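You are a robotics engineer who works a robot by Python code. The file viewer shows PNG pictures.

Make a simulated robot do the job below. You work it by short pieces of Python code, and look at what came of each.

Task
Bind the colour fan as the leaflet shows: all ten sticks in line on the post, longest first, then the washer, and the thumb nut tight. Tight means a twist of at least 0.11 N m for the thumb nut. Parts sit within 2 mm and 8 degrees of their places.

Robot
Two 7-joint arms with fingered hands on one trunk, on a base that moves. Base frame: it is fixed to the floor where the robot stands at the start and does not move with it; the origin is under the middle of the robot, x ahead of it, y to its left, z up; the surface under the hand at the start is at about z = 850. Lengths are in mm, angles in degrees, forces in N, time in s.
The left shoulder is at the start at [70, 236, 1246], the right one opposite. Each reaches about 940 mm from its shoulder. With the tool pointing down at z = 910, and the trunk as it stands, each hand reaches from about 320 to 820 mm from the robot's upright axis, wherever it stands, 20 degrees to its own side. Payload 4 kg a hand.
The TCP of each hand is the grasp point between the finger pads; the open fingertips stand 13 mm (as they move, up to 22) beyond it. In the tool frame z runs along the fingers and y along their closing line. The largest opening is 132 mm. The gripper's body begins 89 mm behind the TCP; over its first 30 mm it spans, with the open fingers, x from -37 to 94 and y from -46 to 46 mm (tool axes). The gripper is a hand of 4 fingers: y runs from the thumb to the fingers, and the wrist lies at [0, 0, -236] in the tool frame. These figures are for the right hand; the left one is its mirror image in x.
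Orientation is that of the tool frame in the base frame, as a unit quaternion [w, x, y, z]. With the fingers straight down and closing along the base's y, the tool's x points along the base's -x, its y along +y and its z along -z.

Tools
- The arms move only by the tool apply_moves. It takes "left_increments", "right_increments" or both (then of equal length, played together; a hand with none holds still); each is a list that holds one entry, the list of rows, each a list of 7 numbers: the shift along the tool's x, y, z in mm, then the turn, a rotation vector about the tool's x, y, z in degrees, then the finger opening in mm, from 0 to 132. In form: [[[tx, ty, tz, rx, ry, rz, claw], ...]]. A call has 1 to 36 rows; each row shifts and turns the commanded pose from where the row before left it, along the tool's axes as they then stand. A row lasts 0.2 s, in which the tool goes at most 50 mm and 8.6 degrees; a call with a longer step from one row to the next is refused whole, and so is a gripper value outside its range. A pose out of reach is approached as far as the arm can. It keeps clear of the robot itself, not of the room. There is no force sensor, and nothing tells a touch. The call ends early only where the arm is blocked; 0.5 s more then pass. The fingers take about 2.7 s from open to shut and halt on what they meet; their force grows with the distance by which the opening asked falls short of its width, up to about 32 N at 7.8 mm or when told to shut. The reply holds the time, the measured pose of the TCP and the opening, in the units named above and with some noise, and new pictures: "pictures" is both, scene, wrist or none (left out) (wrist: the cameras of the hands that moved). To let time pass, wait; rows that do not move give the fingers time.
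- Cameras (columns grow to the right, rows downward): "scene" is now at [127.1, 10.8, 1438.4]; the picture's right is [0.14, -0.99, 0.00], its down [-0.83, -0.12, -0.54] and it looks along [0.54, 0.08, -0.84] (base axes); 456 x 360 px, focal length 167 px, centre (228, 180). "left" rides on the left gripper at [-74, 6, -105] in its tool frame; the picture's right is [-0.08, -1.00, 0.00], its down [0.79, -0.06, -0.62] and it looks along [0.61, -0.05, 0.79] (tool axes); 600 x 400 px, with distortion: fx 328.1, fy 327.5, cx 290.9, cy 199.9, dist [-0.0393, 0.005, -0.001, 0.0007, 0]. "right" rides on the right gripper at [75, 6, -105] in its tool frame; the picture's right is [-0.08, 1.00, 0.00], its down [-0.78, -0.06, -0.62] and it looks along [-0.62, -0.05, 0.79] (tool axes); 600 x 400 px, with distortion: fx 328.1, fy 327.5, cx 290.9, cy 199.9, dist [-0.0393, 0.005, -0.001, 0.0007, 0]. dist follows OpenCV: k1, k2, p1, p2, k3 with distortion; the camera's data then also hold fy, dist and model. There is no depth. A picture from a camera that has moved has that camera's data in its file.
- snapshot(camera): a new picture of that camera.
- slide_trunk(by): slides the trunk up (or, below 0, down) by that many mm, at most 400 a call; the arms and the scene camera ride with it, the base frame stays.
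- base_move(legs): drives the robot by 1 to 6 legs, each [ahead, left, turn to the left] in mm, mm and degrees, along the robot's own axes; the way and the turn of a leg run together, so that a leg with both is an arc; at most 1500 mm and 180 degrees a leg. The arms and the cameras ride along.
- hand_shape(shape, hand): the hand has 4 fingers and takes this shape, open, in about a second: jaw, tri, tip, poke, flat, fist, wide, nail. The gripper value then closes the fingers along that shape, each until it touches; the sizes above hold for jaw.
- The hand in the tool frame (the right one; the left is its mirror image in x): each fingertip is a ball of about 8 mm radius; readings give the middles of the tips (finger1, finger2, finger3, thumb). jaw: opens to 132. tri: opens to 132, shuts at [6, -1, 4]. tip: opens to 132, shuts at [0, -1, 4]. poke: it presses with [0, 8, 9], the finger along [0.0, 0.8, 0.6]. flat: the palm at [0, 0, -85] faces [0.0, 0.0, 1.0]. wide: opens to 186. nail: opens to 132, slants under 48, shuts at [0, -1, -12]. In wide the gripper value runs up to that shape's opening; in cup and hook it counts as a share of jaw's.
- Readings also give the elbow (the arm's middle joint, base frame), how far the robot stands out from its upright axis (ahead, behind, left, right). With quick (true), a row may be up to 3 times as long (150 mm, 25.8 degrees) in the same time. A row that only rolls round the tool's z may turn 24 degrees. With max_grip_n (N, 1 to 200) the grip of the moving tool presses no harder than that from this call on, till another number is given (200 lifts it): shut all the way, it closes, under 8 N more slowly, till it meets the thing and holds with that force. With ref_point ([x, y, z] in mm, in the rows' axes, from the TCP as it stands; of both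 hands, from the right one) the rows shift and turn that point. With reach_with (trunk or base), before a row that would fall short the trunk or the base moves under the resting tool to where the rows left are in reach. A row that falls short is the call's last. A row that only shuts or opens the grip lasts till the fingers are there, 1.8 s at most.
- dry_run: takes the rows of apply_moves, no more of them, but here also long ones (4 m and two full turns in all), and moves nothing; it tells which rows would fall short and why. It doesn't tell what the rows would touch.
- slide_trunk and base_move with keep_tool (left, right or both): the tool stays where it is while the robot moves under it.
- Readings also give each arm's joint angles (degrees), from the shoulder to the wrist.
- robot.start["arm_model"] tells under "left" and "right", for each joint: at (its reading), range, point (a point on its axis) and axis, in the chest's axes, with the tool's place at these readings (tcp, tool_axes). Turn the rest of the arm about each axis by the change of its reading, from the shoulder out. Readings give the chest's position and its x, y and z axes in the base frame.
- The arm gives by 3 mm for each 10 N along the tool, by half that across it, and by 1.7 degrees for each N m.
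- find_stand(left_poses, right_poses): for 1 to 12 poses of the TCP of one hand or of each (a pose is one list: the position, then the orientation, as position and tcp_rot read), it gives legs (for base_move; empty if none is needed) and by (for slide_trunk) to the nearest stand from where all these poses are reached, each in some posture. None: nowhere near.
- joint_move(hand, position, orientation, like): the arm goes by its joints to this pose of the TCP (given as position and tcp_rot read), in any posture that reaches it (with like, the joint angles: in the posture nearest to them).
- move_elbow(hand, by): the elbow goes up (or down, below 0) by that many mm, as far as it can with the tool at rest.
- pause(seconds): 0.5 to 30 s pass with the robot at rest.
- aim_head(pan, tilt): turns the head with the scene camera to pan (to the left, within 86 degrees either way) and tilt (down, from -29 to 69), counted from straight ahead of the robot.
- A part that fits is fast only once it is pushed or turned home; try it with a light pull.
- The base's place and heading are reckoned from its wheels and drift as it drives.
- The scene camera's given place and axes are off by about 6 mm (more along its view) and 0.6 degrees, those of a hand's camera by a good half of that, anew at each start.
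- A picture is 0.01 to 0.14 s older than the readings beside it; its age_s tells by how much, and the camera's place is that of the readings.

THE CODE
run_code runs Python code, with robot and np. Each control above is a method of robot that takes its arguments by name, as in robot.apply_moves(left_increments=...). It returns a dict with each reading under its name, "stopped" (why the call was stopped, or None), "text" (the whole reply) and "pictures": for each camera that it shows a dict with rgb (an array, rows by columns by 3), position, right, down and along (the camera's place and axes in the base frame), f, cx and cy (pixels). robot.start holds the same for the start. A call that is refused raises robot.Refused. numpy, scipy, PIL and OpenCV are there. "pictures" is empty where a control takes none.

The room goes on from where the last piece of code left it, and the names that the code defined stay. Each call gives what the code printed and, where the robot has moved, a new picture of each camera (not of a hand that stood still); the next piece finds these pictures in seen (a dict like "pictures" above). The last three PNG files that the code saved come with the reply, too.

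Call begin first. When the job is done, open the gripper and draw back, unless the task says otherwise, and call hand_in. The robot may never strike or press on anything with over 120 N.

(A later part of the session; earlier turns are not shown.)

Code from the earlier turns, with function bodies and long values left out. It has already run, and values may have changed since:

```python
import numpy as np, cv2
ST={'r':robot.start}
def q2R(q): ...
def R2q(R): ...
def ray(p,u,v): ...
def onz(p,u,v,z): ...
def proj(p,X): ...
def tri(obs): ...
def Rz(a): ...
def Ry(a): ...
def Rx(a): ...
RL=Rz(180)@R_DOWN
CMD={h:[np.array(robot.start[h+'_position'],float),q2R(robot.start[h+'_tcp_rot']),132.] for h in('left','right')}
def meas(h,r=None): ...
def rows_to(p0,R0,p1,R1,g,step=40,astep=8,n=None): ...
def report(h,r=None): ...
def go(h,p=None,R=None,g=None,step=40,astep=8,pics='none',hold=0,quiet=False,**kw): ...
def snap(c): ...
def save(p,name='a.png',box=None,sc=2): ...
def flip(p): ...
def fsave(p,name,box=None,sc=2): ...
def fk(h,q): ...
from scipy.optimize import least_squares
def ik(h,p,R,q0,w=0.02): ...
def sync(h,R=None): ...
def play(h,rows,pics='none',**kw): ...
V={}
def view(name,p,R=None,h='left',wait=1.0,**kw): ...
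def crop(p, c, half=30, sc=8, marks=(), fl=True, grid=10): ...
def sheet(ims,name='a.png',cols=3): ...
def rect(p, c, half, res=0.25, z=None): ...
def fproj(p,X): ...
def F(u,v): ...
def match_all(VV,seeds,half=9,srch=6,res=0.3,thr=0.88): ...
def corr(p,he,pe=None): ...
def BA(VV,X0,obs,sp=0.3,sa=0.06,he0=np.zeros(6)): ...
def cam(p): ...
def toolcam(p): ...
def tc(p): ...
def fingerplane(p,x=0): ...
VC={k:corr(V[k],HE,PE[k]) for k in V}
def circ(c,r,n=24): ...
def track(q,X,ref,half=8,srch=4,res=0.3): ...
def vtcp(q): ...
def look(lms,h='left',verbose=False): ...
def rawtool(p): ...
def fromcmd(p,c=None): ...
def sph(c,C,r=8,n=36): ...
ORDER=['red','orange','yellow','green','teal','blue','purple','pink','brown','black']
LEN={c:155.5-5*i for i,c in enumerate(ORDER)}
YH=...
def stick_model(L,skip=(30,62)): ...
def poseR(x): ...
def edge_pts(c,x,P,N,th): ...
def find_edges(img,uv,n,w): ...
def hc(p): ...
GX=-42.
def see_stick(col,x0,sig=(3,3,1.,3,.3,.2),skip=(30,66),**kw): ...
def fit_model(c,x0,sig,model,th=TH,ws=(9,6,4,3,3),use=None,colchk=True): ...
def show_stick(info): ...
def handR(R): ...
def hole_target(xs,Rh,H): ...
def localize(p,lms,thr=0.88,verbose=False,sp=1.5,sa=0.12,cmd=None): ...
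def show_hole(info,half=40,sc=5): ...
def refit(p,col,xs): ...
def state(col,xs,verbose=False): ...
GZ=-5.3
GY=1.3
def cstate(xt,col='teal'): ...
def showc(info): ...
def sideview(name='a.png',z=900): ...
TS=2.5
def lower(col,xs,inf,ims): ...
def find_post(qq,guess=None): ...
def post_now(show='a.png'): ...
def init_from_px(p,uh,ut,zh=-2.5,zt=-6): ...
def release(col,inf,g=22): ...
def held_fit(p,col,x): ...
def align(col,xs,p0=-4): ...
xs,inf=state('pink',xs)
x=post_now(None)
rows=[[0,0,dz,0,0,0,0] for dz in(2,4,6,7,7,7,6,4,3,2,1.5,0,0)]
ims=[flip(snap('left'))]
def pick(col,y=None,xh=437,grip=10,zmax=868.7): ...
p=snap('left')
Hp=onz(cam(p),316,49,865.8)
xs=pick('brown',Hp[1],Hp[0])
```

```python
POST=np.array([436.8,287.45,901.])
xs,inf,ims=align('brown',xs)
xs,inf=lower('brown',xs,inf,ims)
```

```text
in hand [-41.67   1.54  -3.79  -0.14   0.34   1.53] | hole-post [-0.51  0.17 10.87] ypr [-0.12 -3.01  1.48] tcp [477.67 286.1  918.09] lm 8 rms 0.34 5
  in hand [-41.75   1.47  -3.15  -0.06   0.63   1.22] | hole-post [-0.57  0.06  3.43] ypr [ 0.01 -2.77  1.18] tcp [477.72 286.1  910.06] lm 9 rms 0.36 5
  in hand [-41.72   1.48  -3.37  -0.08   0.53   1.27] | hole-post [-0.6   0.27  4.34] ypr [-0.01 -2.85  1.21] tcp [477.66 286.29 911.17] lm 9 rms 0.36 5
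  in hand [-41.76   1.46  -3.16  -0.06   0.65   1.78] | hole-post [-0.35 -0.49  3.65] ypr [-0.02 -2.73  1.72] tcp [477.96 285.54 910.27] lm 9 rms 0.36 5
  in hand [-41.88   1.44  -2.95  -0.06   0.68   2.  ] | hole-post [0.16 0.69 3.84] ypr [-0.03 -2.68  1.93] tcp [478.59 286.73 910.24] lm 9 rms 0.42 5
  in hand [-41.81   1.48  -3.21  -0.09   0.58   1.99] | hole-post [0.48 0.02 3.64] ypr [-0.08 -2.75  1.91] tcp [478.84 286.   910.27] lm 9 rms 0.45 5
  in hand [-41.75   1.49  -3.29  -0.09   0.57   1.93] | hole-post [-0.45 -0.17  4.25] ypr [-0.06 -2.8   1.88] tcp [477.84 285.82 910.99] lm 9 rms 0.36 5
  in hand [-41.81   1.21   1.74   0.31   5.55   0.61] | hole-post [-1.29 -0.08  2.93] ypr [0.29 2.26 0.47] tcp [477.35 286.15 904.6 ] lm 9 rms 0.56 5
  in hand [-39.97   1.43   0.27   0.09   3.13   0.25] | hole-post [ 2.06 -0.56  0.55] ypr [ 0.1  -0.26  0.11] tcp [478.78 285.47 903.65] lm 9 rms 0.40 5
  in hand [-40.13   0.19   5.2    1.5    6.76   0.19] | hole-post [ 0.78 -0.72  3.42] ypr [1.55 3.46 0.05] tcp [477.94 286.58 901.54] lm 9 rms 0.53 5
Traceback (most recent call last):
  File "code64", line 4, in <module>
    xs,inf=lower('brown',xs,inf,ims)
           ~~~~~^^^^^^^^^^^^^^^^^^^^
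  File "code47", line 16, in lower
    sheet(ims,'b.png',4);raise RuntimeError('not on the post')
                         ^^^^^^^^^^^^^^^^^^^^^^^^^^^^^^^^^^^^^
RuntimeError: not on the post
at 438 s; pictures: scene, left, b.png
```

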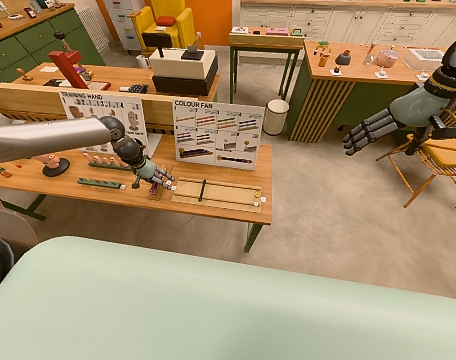

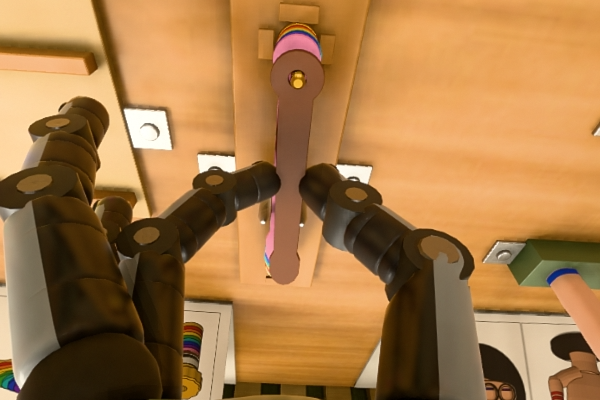

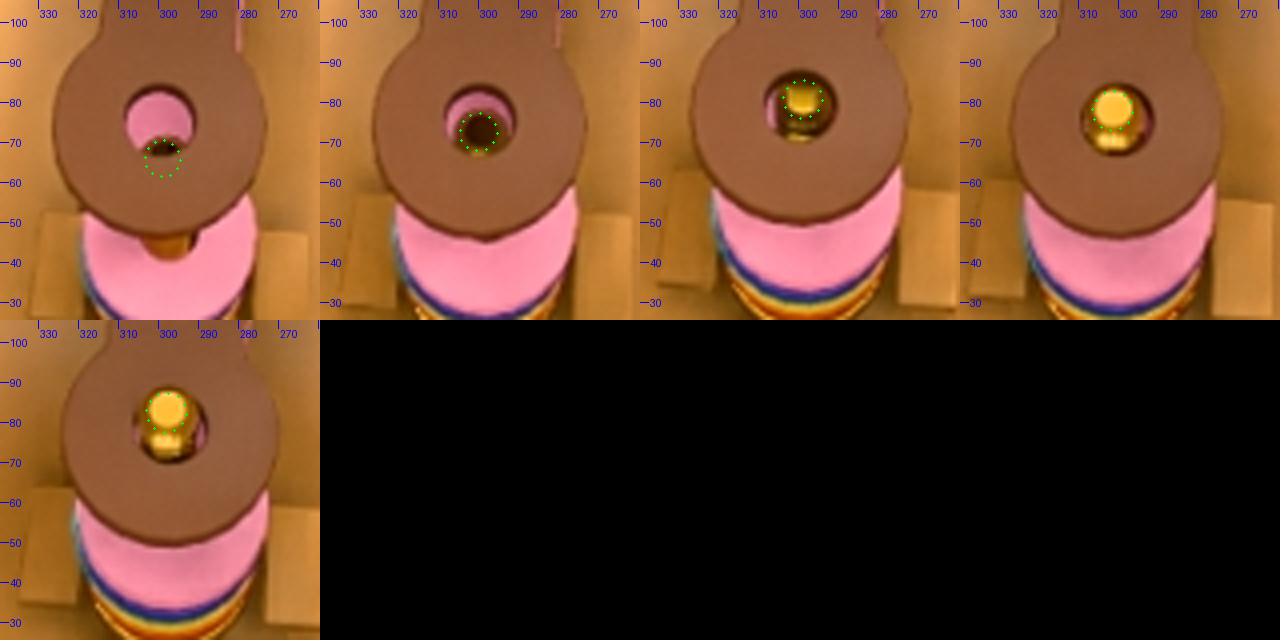

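```python
def tie(xs):
    global PIV
    PIV=(-xs[0],xs[:3]+poseR(xs)@[-xs[0],0,0])
def refit_tied(p,col,xs):
    d,c0=PIV;P,N,K=stick_model(LEN[col],(30,66));best=None
    for dp in(0,-3,3,6):
        x0=np.array([*c0,xs[3],xs[4]+dp,2.])
        x,info=fit_model(hc(p),x0,(.15,.4,.15,2,4,.5),(P-[d,0,0],N,K),ws=(7,4,3),use=(0,2,3))
        sc=info['rms']+0.1*(5-info['n'][3])
        if best is None or sc<best[0]: best=(sc,x,info)
    _,x,info=best;x=x.copy();x[:3]=x[:3]-poseR(x)@[d,0,0];return x,info
refit_free=refit
tie(np.array([-41.75,1.49,-3.29,-0.09,0.57,1.93]));refit=refit_tied
xs=np.array([-41.7,1,-1,0.5,4,2.])
xs,inf=state('brown',xs)
def lower2(col,xs,inf,h0,ims):
    n=ORDER.index(col);top=861+TS*n;zend=top+11.3
    def corr_xy():
        e=POST+[-0.1,0,0]-(inf['t']+inf['Rh']@h0);return np.clip(e[:2],-1,1)*0.7
    def tailgap(): return inf['H'][2]-(LEN[col]-3)*np.sin(np.radians(inf['e'][1]))-TS-top
    while inf['t'][2]>zend+1.0 and CMD['left'][0][2]>zend-1:
        tg=tailgap()
        if tg<2.5: break
        dz=-min(3,inf['t'][2]-zend,tg/3+0.4)
        go('left',CMD['left'][0]+[*corr_xy(),dz],step=2,hold=2,quiet=True)
        xs,inf=state(col,xs)
        if abs(inf['e'][1])>14 or np.linalg.norm((POST-inf['H'])[:2])>2 or inf['rms']>0.8: break
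    print('  tail gap',tailgap(),'head gap',inf['H'][2]-TS-top)
    sheet([crop(inf['p'],(295,175),(70,160),3,[inf['uv']],grid=0)],'b.png',1)
    return xs,inf
xs,inf=lower2('brown',xs,inf,np.array([-41.75,1.49,-3.29]),[])
```

```text
in hand [-41.23   0.59  -1.16   1.21   3.36   1.95] | hole-post [ 0.04 -0.33 -3.  ] ypr [1.26 0.06 1.83] tcp [477.94 286.58 901.54] lm 9 rms 0.51 5
  in hand [-40.72   1.46   0.93   0.08   6.32   1.96] | hole-post [ 0.22 -0.3  -3.51] ypr [0.09 2.97 1.89] tcp [477.73 285.71 898.95] lm 9 rms 0.72 4
  in hand [-40.39   1.39   3.78   0.13  10.35   2.14] | hole-post [ 0.6   0.03 -3.95] ypr [0.08 7.13 2.03] tcp [477.93 286.07 895.54] lm 9 rms 0.85 5
  tail gap -0.4163012811080762 head gap 13.546635208121074
at 440 s; pictures: scene, left, b.png
```

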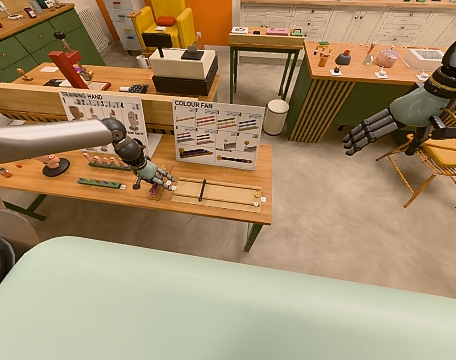

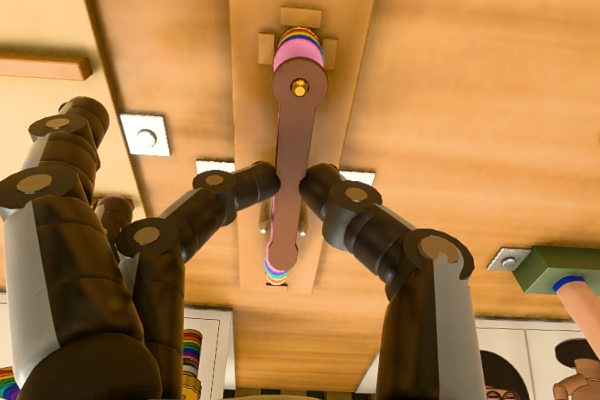

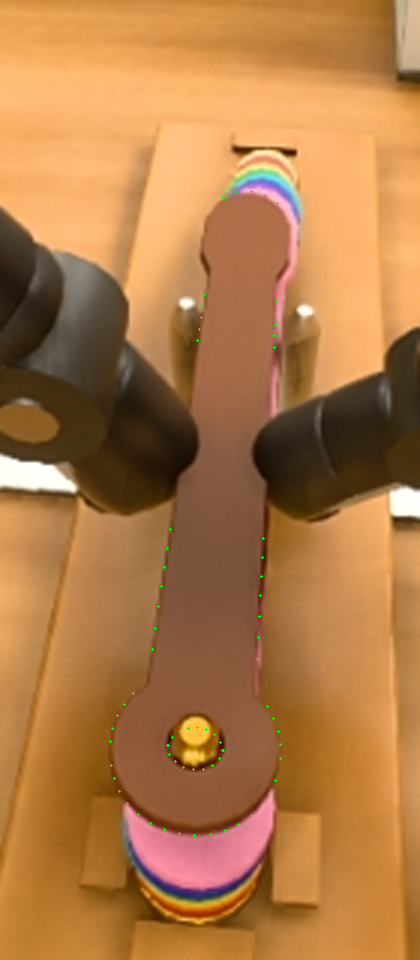

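```python
go('left',CMD['left'][0]+[0,-0.8,0],step=2,hold=2,quiet=True);xs,inf=state('brown',xs)
release('brown',inf)
refit=refit_free
x=post_now('b.png')
xs=pick('black',72,437.5)
```

```text
in hand [-41.36   2.1   -0.86  -0.76   3.92   2.08] | hole-post [ 0.25  0.04 -8.73] ypr [-0.74  0.65  2.05] tcp [478.3  285.41 895.5 ] lm 9 rms 0.57 5
  lm [3, 5, 6, 7, 11] pe [-0.71  0.04  0.3  -0.    0.   -0.16] res [0.7 0.3 0.1 0.7 0.1]
post [436.59 287.32 900.2 ] 0.4648115619067813 [-0.25, 0, 0, 0]
   black [-40.16   2.02 -24.32  -2.46   0.02  -0.  ] rms 0.56 [4, 7, 0, 5]
Traceback (most recent call last):
  File "code66", line 6, in <module>
    xs=pick('black',72,437.5)
  File "code63", line 8, in pick
    assert i0['rms']<0.7 and i0['n'][0]>12,'bad fit'
           ^^^^^^^^^^^^^^^^^^^^^^^^^^^^^^^
AssertionError: bad fit
at 449 s; pictures: scene, left, c.png, b.png
```

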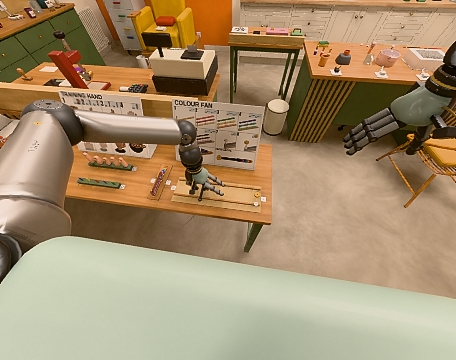

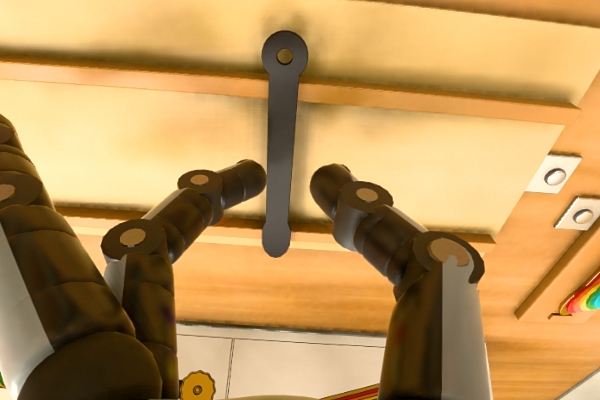

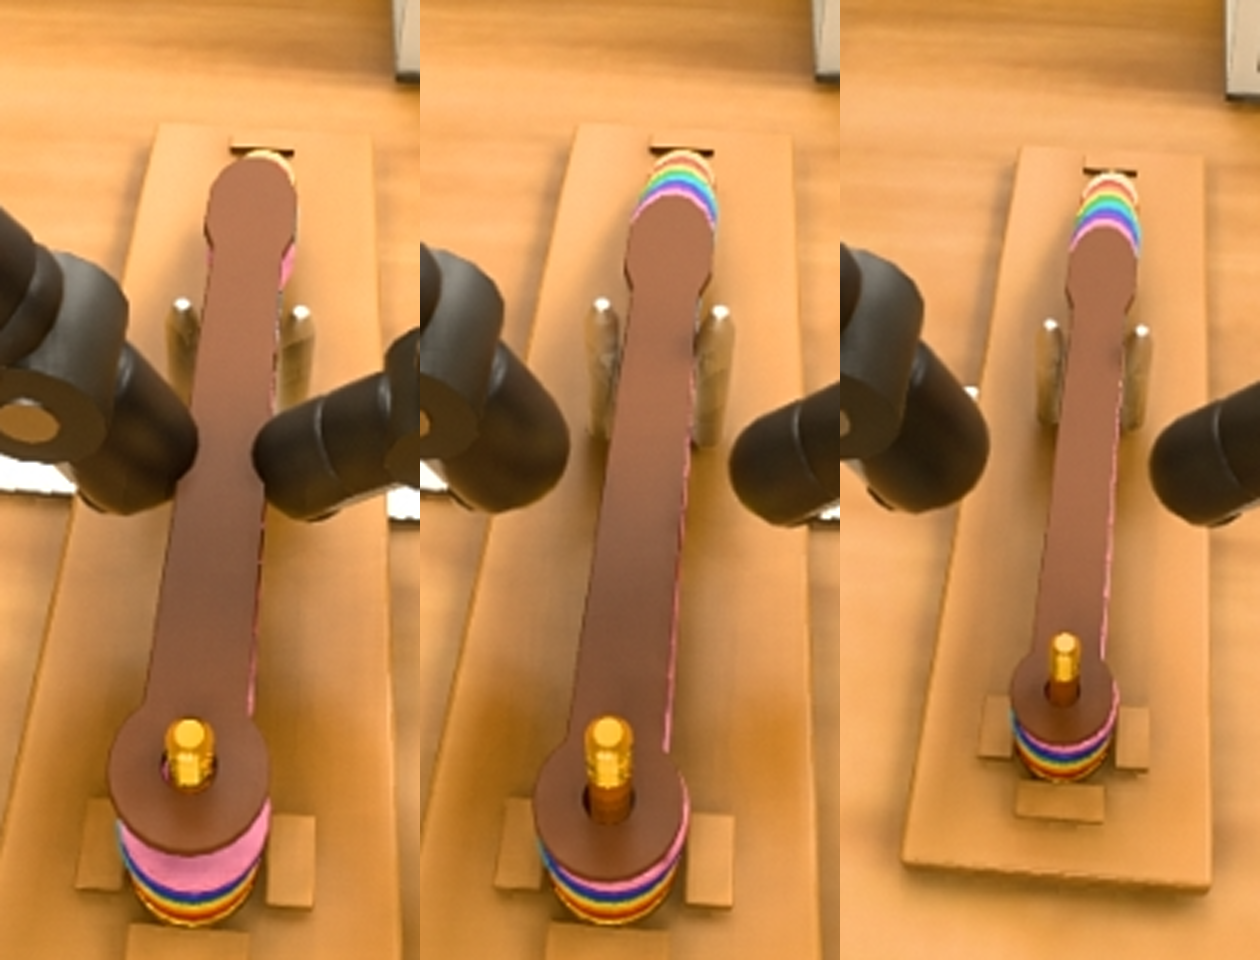

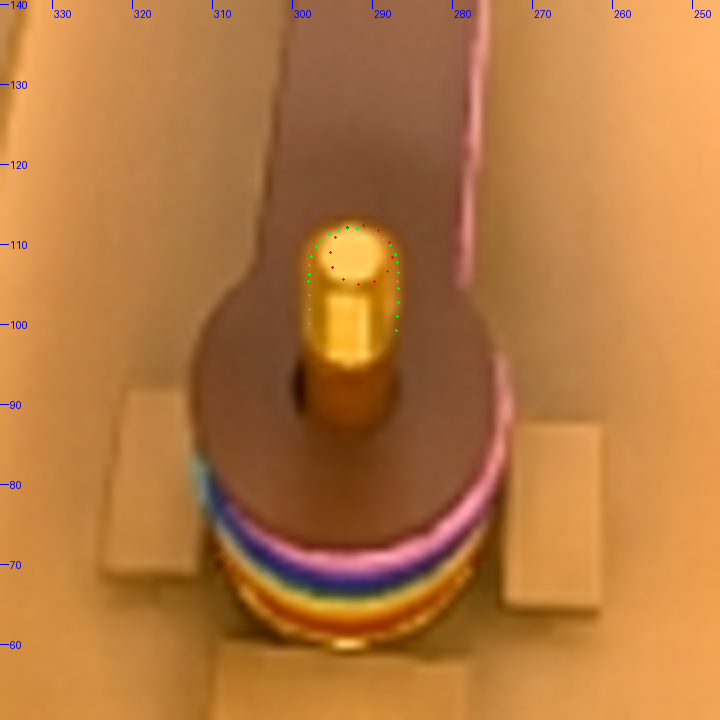

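```python
p=snap('left');Hh=onz(hc(p),284.5,56,-24.2);print(Hh)
xs=pick('black',CMD['left'][0][1]+Hh[1]+0.5,CMD['left'][0][0]+Hh[0])
```

```text
[-42.42  -4.05 -24.2 ]
   black [-42.27   0.77 -24.51   0.87  -0.48   0.01] rms 0.21 [26, 18, 20, 5]
   black [-41.41   0.34 -13.44   0.84  -0.61   0.03] rms 0.26 [26, 16, 20, 5]
left t 451.9 pos [479.3  67.  871.2] err [0.13 1.32 2.5 ] aerr [0.11 0.11 0.11] w 17.9 stop None
   black [-41.08   0.82  -4.72   0.87  -0.52   0.04] rms 0.28 [26, 2, 22, 5]
  grasp at [479.17  65.68 868.7 ]
left t 454.3 pos [479.9  66.9 881.8] err [ 0.73  1.22 -0.9 ] aerr [0.11 0.11 0.11] w 9.6 stop None
  held [-40.97   1.12  -3.99   0.22  -0.33   1.51] rms 0.23 [26, 18, 22, 5]
at 455 s; pictures: scene, left, a.png
```

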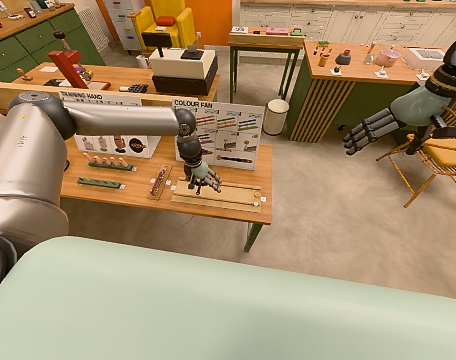

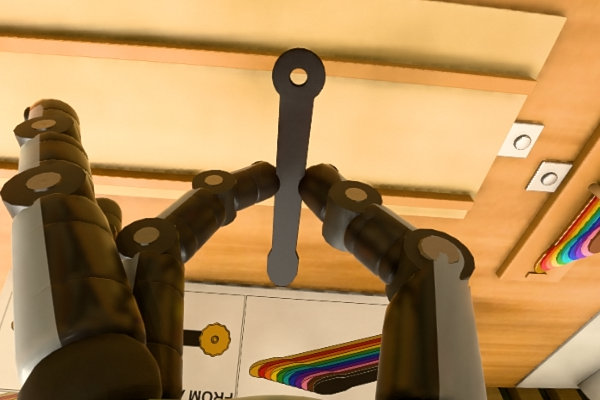

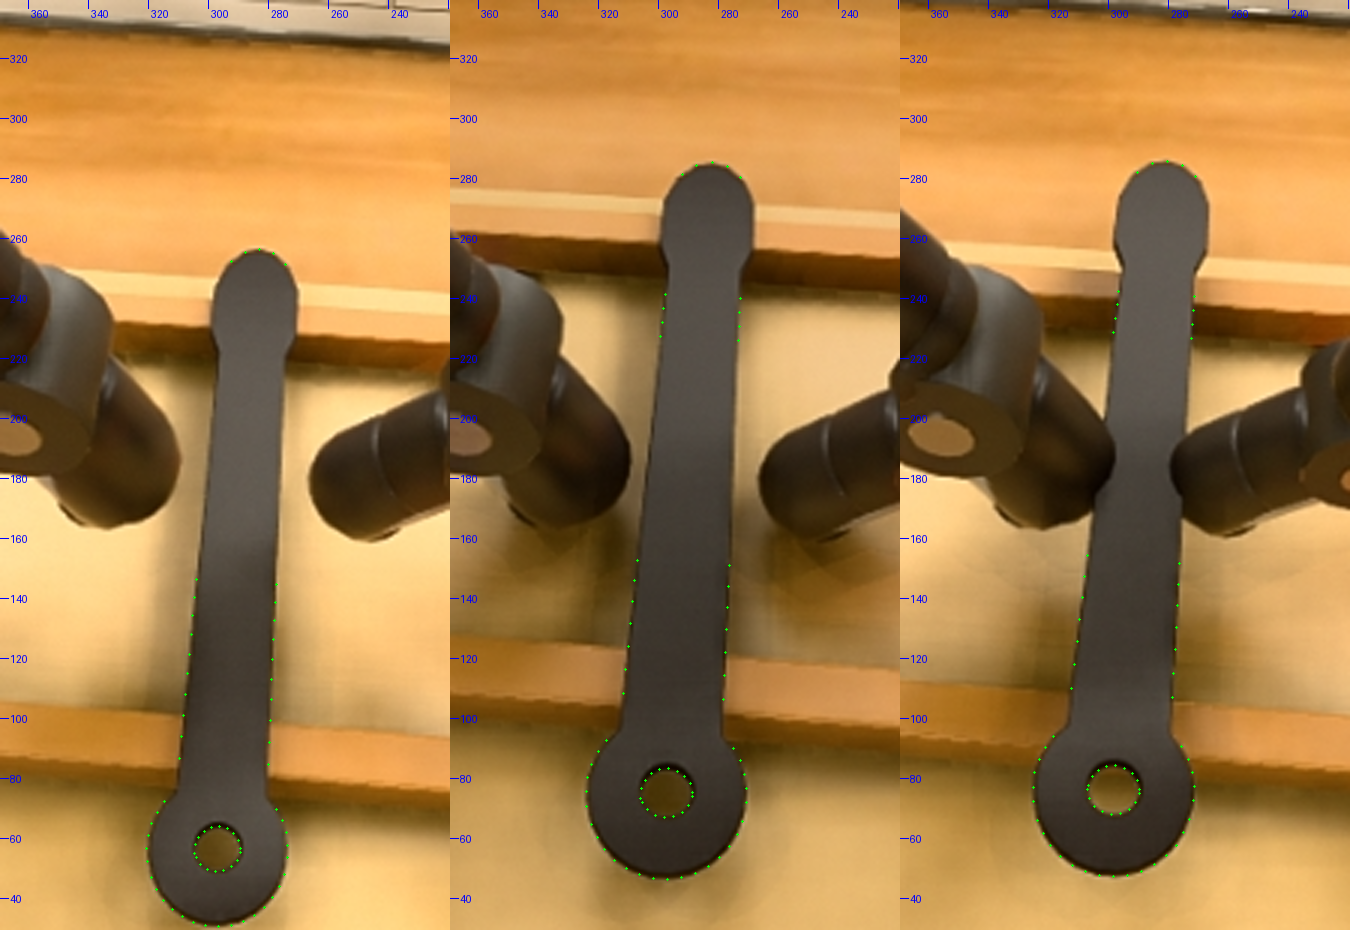

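```python
POST=np.array([436.8,287.4,901.]);YAWT=-0.7
xs,inf,ims=align('black',xs)
h0=xs[:3].copy();tie(xs);refit=refit_tied
try:
    xs,inf=lower('black',xs,inf,ims)
finally:
    refit=refit_free
sheet([crop(inf['p'],(295,175),(70,160),3,[inf['uv']],grid=0)],'c.png',1)
```

```text
in hand [-41.04   1.09  -3.21   0.17   0.1    2.  ] | hole-post [-1.84 -0.43  9.05] ypr [-0.4  -3.35  2.11] tcp [475.73 285.47 915.73] lm 9 rms 0.52 5
  in hand [-41.07   1.1   -3.39   0.16  -0.     2.54] | hole-post [-1.    0.29  3.88] ypr [-0.4  -3.42  2.63] tcp [476.59 286.19 910.71] lm 9 rms 0.39 5
  in hand [-41.13   1.03  -2.96   0.19   0.19   2.94] | hole-post [0.02 0.54 4.32] ypr [-0.33 -3.21  3.08] tcp [477.7  286.53 910.72] lm 9 rms 0.42 5
  in hand [-41.03   1.09  -3.32   0.13   0.05   2.79] | hole-post [ 0.23 -0.11  3.99] ypr [-0.41 -3.44  2.89] tcp [477.77 285.82 910.8 ] lm 9 rms 0.48 5
  in hand [-40.87   0.81  -0.8    0.51   3.38   1.98] | hole-post [-0.51 -0.36  0.1 ] ypr [-0.05 -0.08  1.99] tcp [477.02 285.84 904.36] lm 9 rms 0.33 5
  in hand [-40.41   0.93   2.82   0.36   8.12   2.09] | hole-post [ 0.08 -0.42 -0.1 ] ypr [-0.18  4.69  2.17] tcp [477.38 285.67 900.5 ] lm 9 rms 0.34 5
  in hand [-40.75   0.98  -1.38   0.31   2.59   2.1 ] | hole-post [ 0.33  0.02 -6.74] ypr [-0.27 -0.79  2.18] tcp [477.72 286.02 898.03] lm 9 rms 0.79 5
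Traceback (most recent call last):
  File "code68", line 6, in <module>
    xs,inf=lower('black',xs,inf,ims)
           ~~~~~^^^^^^^^^^^^^^^^^^^^
  File "code47", line 27, in lower
    sheet(ims+[show_hole(inf,40,4)],'b.png',4);raise RuntimeError('tilt')
                                               ^^^^^^^^^^^^^^^^^^^^^^^^^^
RuntimeError: tilt
at 464 s; pictures: scene, left, b.png
```

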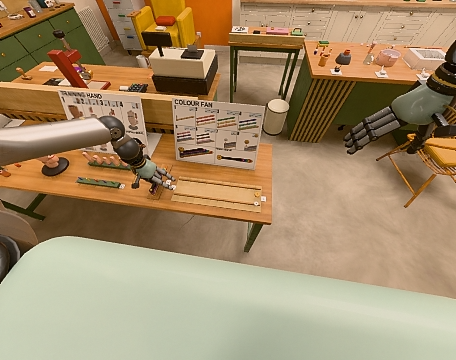

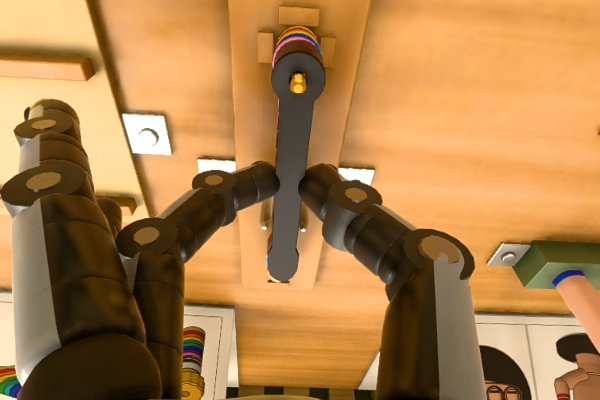

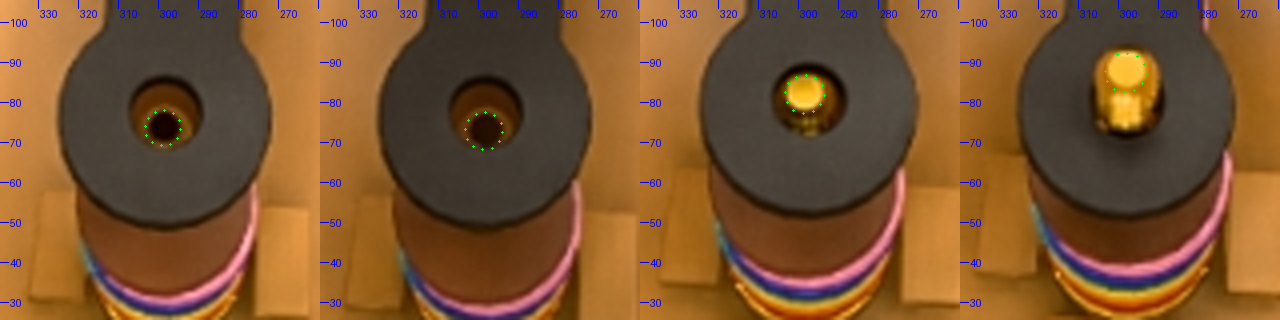

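```python
refit=refit_tied
xs=np.array([-40.75,0.98,-1.38,0.31,2.59,2.1])
go('left',CMD['left'][0]+[-0.2,-0.3,-3],step=1.5,hold=2,quiet=True);xs,inf=state('black',xs)
refit=refit_free
release('black',inf)
qs=sideview('a.png',905)
sheet([crop(qs,fproj(qs,[437,287,880])[0],(45,50),9)],'b.png',1)
```

```text
in hand [-41.13   1.1   -3.24   0.23   0.1    2.12] | hole-post [  0.1   -0.36 -12.15] ypr [-0.35 -3.34  2.18] tcp [477.75 285.52 894.55] lm 9 rms 0.59 5
at 476 s; pictures: scene, left, c.png, a.png, b.png
```

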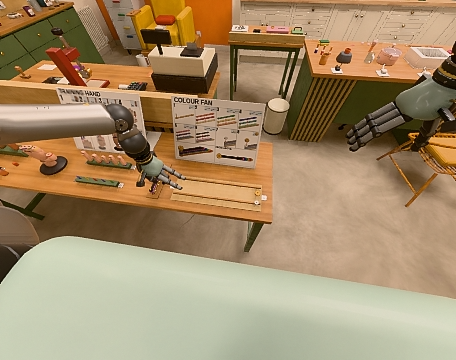

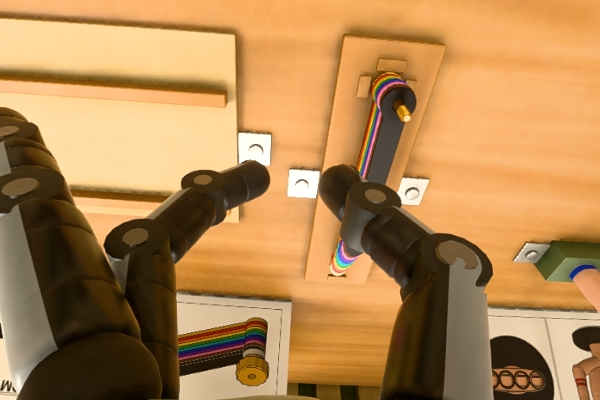

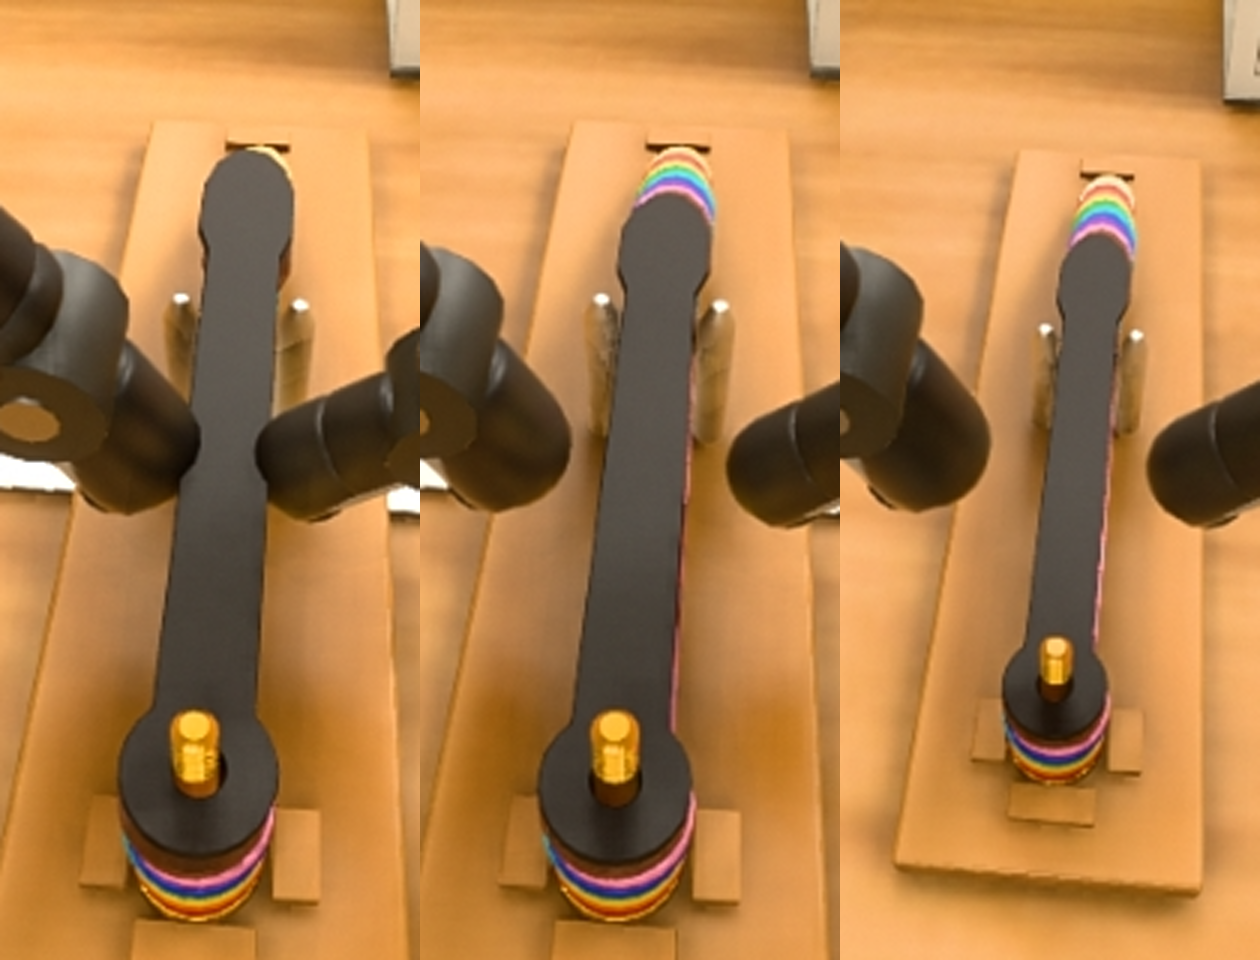

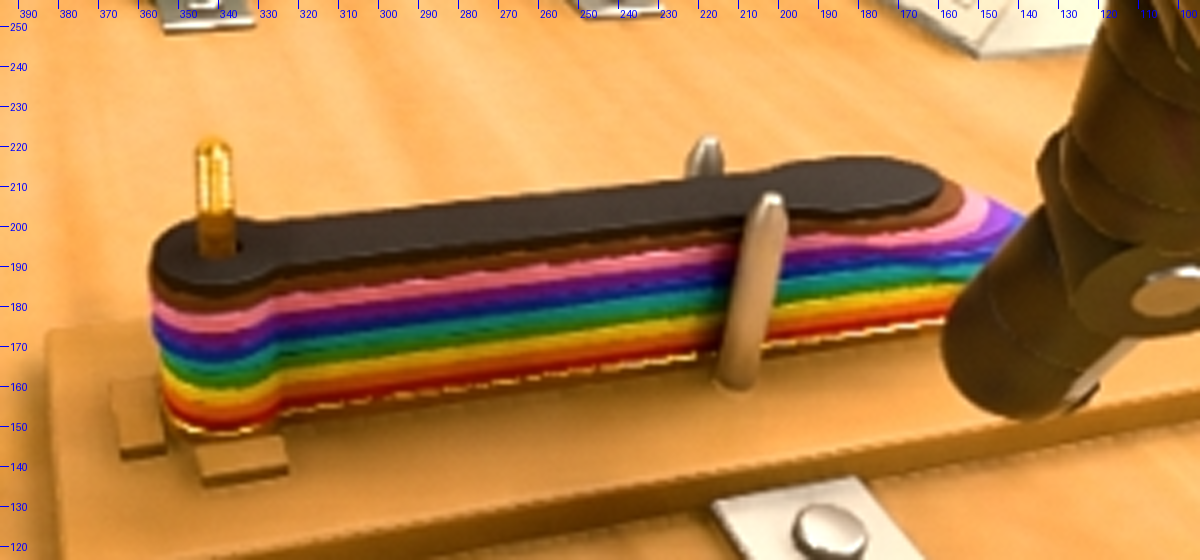

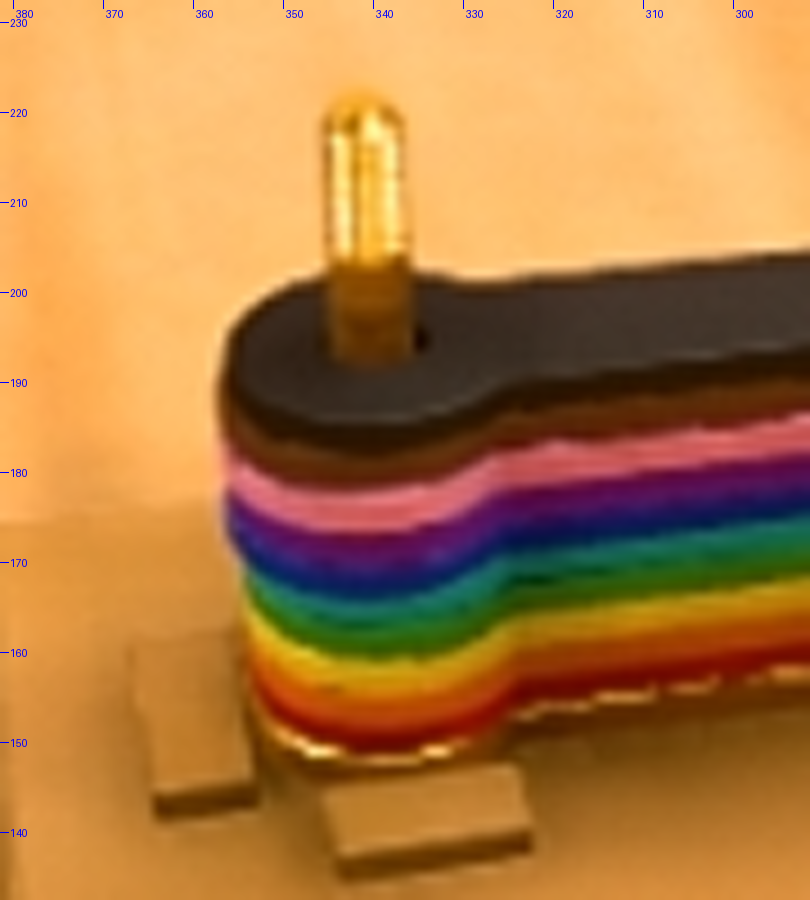

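```python
go('left',[470,-100,935],RL,g=90,quiet=True)
view('w1',[480,-184,900],RL)
view('w2',[455,-184,895],RL)
view('w3',[470,-184,900],Rz(-90)@RL)
view('w4',[470,-160,895],Rz(-90)@Ry(-22)@RL)
view('w5',[470,-184,900],Rz(-45)@RL)
print(ST['r']['left_joint angles'])
W=['w1','w2','w3','w4','w5']
for k in W: VC[k]=cam(V[k])
sheet([crop(VC[k],fproj(VC[k],[451.4,-184,866])[0],40,5) for k in W],'a.png',3)
sheet([crop(VC[k],fproj(VC[k],[497,-184.4,864])[0],40,5) for k in W],'b.png',3)
fsave(V['w4'],'c.png')
```

```text
left t 481.3 pos [ 480.3 -185.8  899.1] err [ 0.3 -1.8 -0.9] aerr [ 0.11 -0.11  0.11] w 90.4 stop None
left t 483.0 pos [ 455.1 -184.7  895.7] err [ 0.1 -0.7  0.7] aerr [ 0.11 -0.11  0.11] w 90.4 stop None
left t 486.8 pos [ 470.9 -184.1  899.8] err [ 0.9 -0.1 -0.2] aerr [-0.    0.32  0.32] w 90.4 stop None
left t 488.8 pos [ 470.9 -159.   893.9] err [ 0.9  1.  -1.1] aerr [0.06 0.27 0.11] w 90.4 stop None
left t 491.7 pos [ 468.8 -183.8  900.3] err [-1.2  0.2  0.3] aerr [-0.02  0.26  0.33] w 90.4 stop None
[92.6, -3.7, -118.1, 85.1, -61.9, 4.9, 44.6]
at 492 s; pictures: scene, left, a.png, b.png, c.png
```

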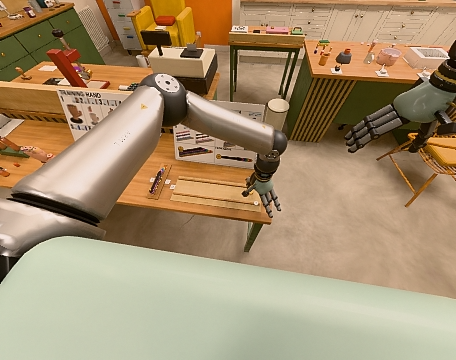

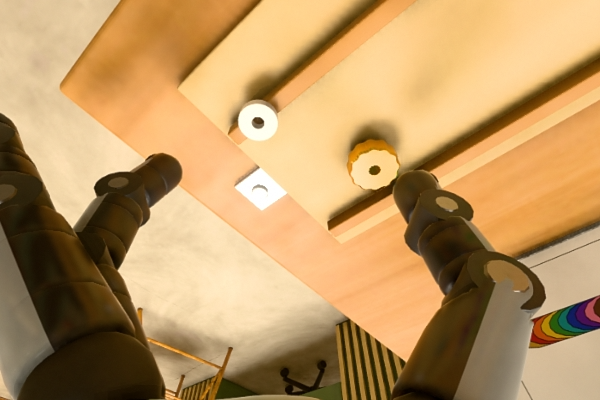

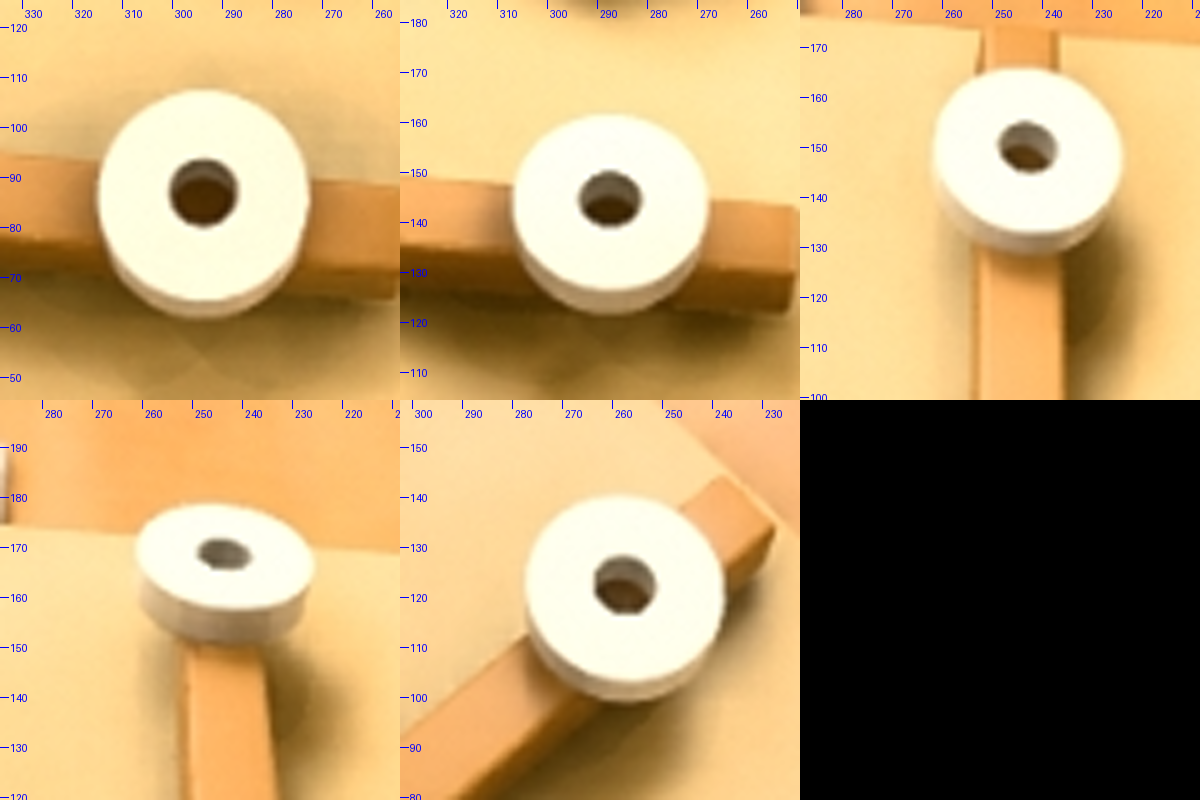

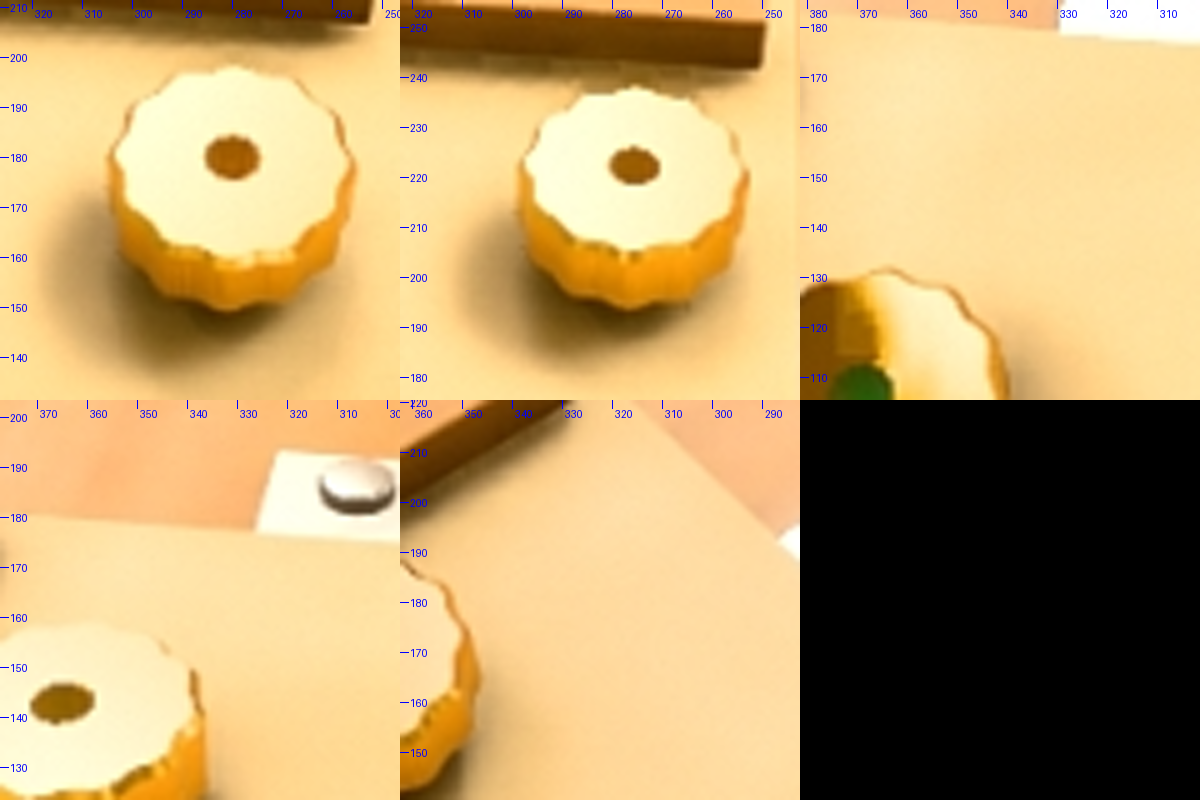

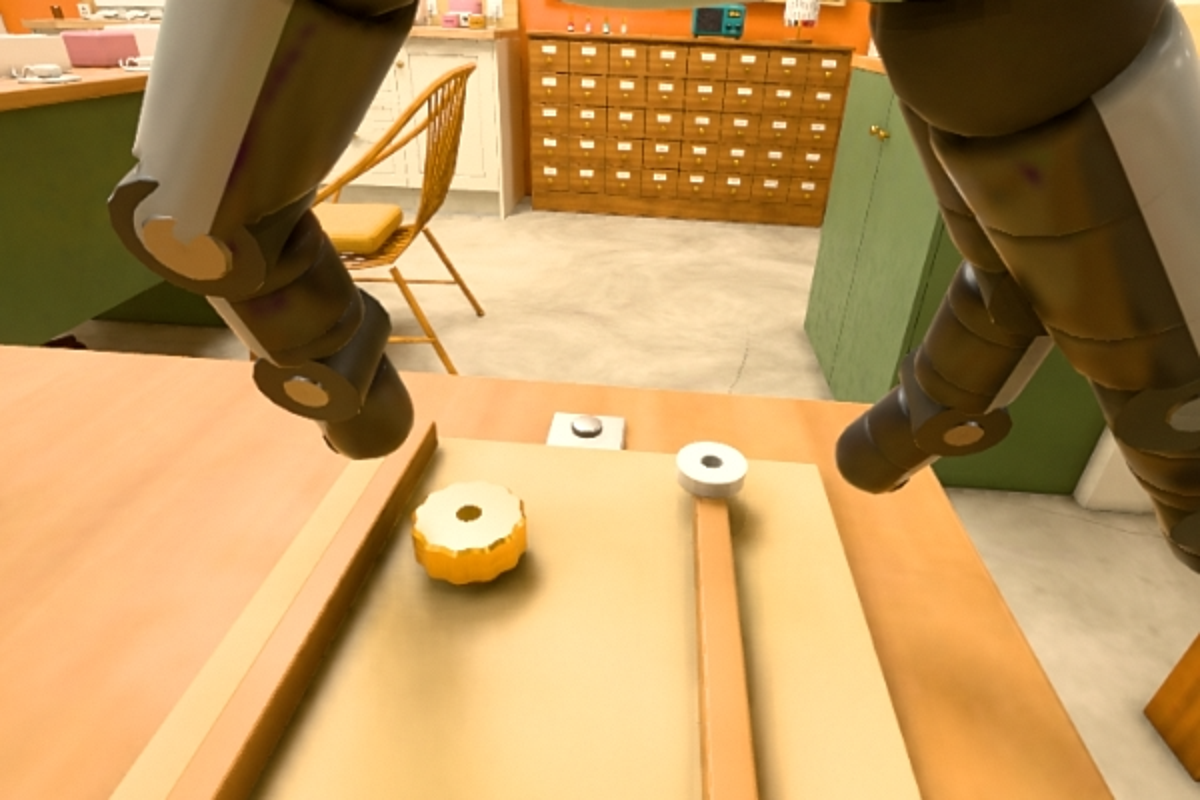

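```python
nh=dict(w1=(280,180),w2=(275.5,222.3),w3=(369,107),w4=(365,143),w5=(374,170.5))
for k,uv in nh.items(): print(k,onz(VC[k],*uv,868),VC[k]['position'])
wh=dict(w1=(293.7,87),w2=(287.3,144.8),w3=(243,150),w4=(243.6,168.6),w5=(257.4,122.6))
print(tri([(VC[k],*uv) for k,uv in wh.items()]))
print(tri([(VC[k],*nh[k]) for k in('w3','w4','w5')]))
print(tri([(VC[k],*nh[k]) for k in('w1','w2')]))
ims=[flip(V[k]) for k in('w1','w2','w3','w5')];sheet(ims,'a.png',2)
```

```text
w1 [ 499.29 -187.61  868.  ] [ 404.79 -189.19 1006.78]
w2 [ 498.21 -188.08  868.  ] [ 379.09 -188.79 1002.08]
w3 [ 504.73 -161.93  868.  ] [ 467.44 -108.69 1008.87]
w4 [ 504.74 -162.1   868.  ] [466.52 -50.08 966.76]
w5 [ 505.86 -159.66  868.  ] [ 413.64 -133.48 1006.27]
(array([ 449.28, -185.28,  871.38]), [array([-0.8, -2.1]), array([-0.1,  1.1]), array([ 0.5, -2.6]), array([0.3, 1.4]), array([-0.5,  0.5])])
(array([ 504.03, -159.9 ,  870.49]), [array([ 0.5, -2.4]), array([0.2, 1. ]), array([-1.4,  0.6])])
(array([ 502.75, -187.8 ,  862.9 ]), [array([-0.5, -0.1]), array([0.4, 0. ])])
at 492 s; pictures: a.png
```

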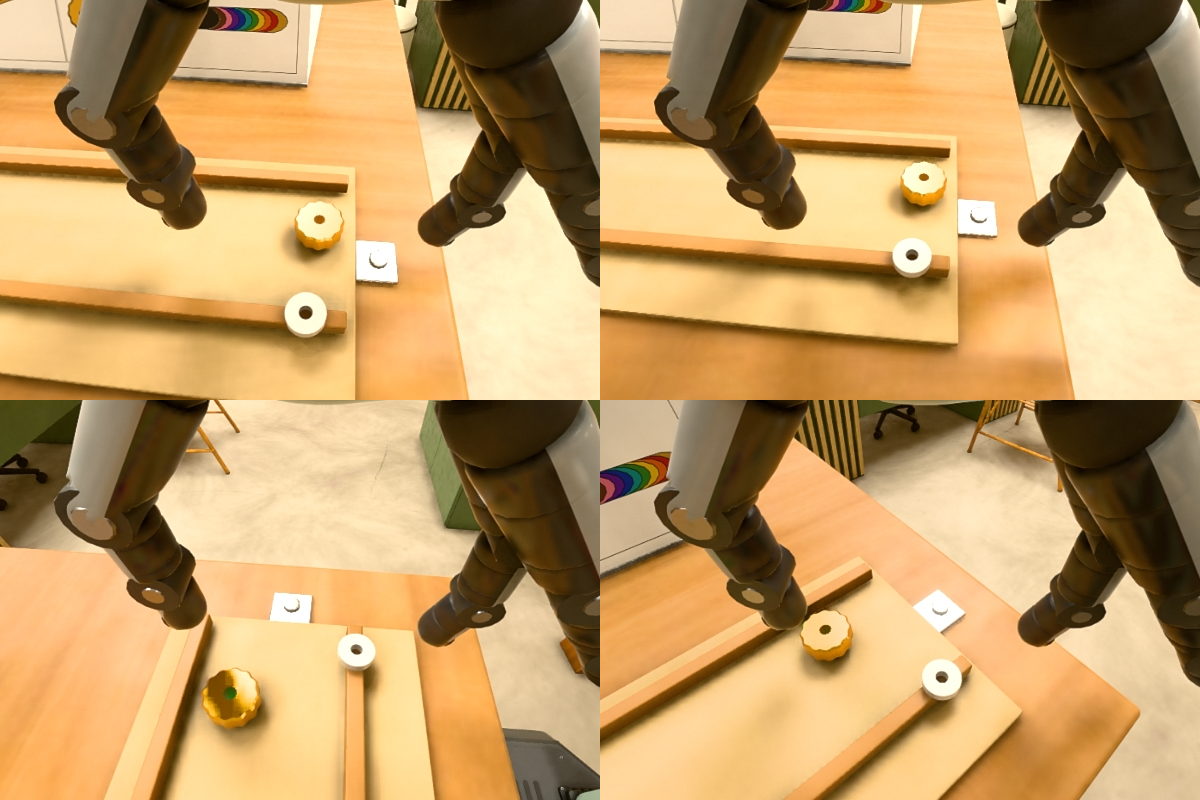

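```python
def ring_model(ro,ri,gap=0):
    P=[];N=[];K=[]
    for a in np.radians(np.arange(0,360,7.5)):
        if abs(np.cos(a))<np.sin(np.radians(gap)): continue
        P.append([ro*np.cos(a),ro*np.sin(a),0]);N.append([np.cos(a),np.sin(a),0]);K.append(0)
    return np.array(P),np.array(N),np.array(K)
def fit_ring(c,x0,sig,ro=9,ri=3,th=4.5,gap=0,ws=(7,5,3,3),hole=True):
    # outer silhouette plus the top edge of the hole
    P,N,K=ring_model(ro,ri,gap);a=np.radians(np.arange(0,360,15));Pi=np.c_[ri*np.cos(a),ri*np.sin(a),0*a];Ni=-Pi/ri
    img=cv2.GaussianBlur(c['rgb'].astype(np.float32),(0,0),0.6);x=np.array(x0,float);x0=x.copy();sig=np.array(sig,float)
    def pts(x):
        u1,n1=edge_pts(c,x,P,N,th);u2,n2=edge_pts(c,x,Pi,Ni,0);return np.vstack([u1,u2]),np.vstack([n1,n2])
    for w in ws:
        uv,n=pts(x);off,con,_=find_edges(img,uv,n,w);wt=np.clip((con-12)/40,0,1)
        if w>5 or not hole: wt[len(P):]=0
        tg=uv+off[:,None]*n
        f=lambda x:np.r_[wt*np.einsum('ij,ij->i',pts(x)[0]-tg,n)/0.4,(x-x0)/sig]
        x=least_squares(f,x,loss='soft_l1',max_nfev=12).x
    u=pts(x)[0];e=np.einsum('ij,ij->i',u-tg,n)
    return x,dict(uv=u,tg=tg[wt>.3],rms=np.sqrt((wt*e*e).sum()/wt.sum()),bias=[-np.average(e[:len(P)],weights=wt[:len(P)]+1e-9),-np.average(e[len(P):],weights=wt[len(P):]+1e-9)])
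for k in W:
    for th in(4,5):
        x0=[*onz(VC[k],*wh[k],869),0,0,0]
        x,info=fit_ring(VC[k],x0,(2,2,4,.01,.2,.2),th=th);print(k,th,x[:3],round(info['rms'],2),np.round(info['bias'],2))
RW=Rz(-90)@RL
go('left',[449,-185,925],step=20,quiet=True)
go('left',[449,-185,925],RW,g=26,quiet=True)
go('left',[449,-185,890],step=12,hold=2)
p=snap('left');fsave(p,'a.png')
```

```text
w1 4 [ 452.51 -184.63  864.75] 0.3 [-0.02  0.16]
w1 5 [ 452.92 -184.59  863.73] 0.4 [-0.04  0.12]
w2 4 [ 454.2  -184.94  861.59] 0.43 [0.   0.14]
w2 5 [ 455.25 -184.88  859.84] 0.53 [0.02 0.08]
w3 4 [ 447.72 -192.02  862.84] 0.74 [-0.16  0.27]
w3 5 [ 447.39 -193.42  860.64] 0.88 [-0.19  0.21]
w4 4 [ 446.45 -205.84  857.97] 1.14 [0.05 1.9 ]
w4 5 [ 444.14 -223.35  845.3 ] 1.37 [0.04 0.13]
w5 4 [ 451.77 -188.55  862.41] 0.51 [-0.04  0.23]
w5 5 [ 452.27 -189.27  860.77] 0.62 [-0.05  0.16]
left t 495.7 pos [ 450.7 -185.8  889.9] err [ 1.7 -0.8 -0.1] aerr [ 0.32 -0.16  0.16] w 26.2 stop None
at 496 s; pictures: scene, left, a.png
```

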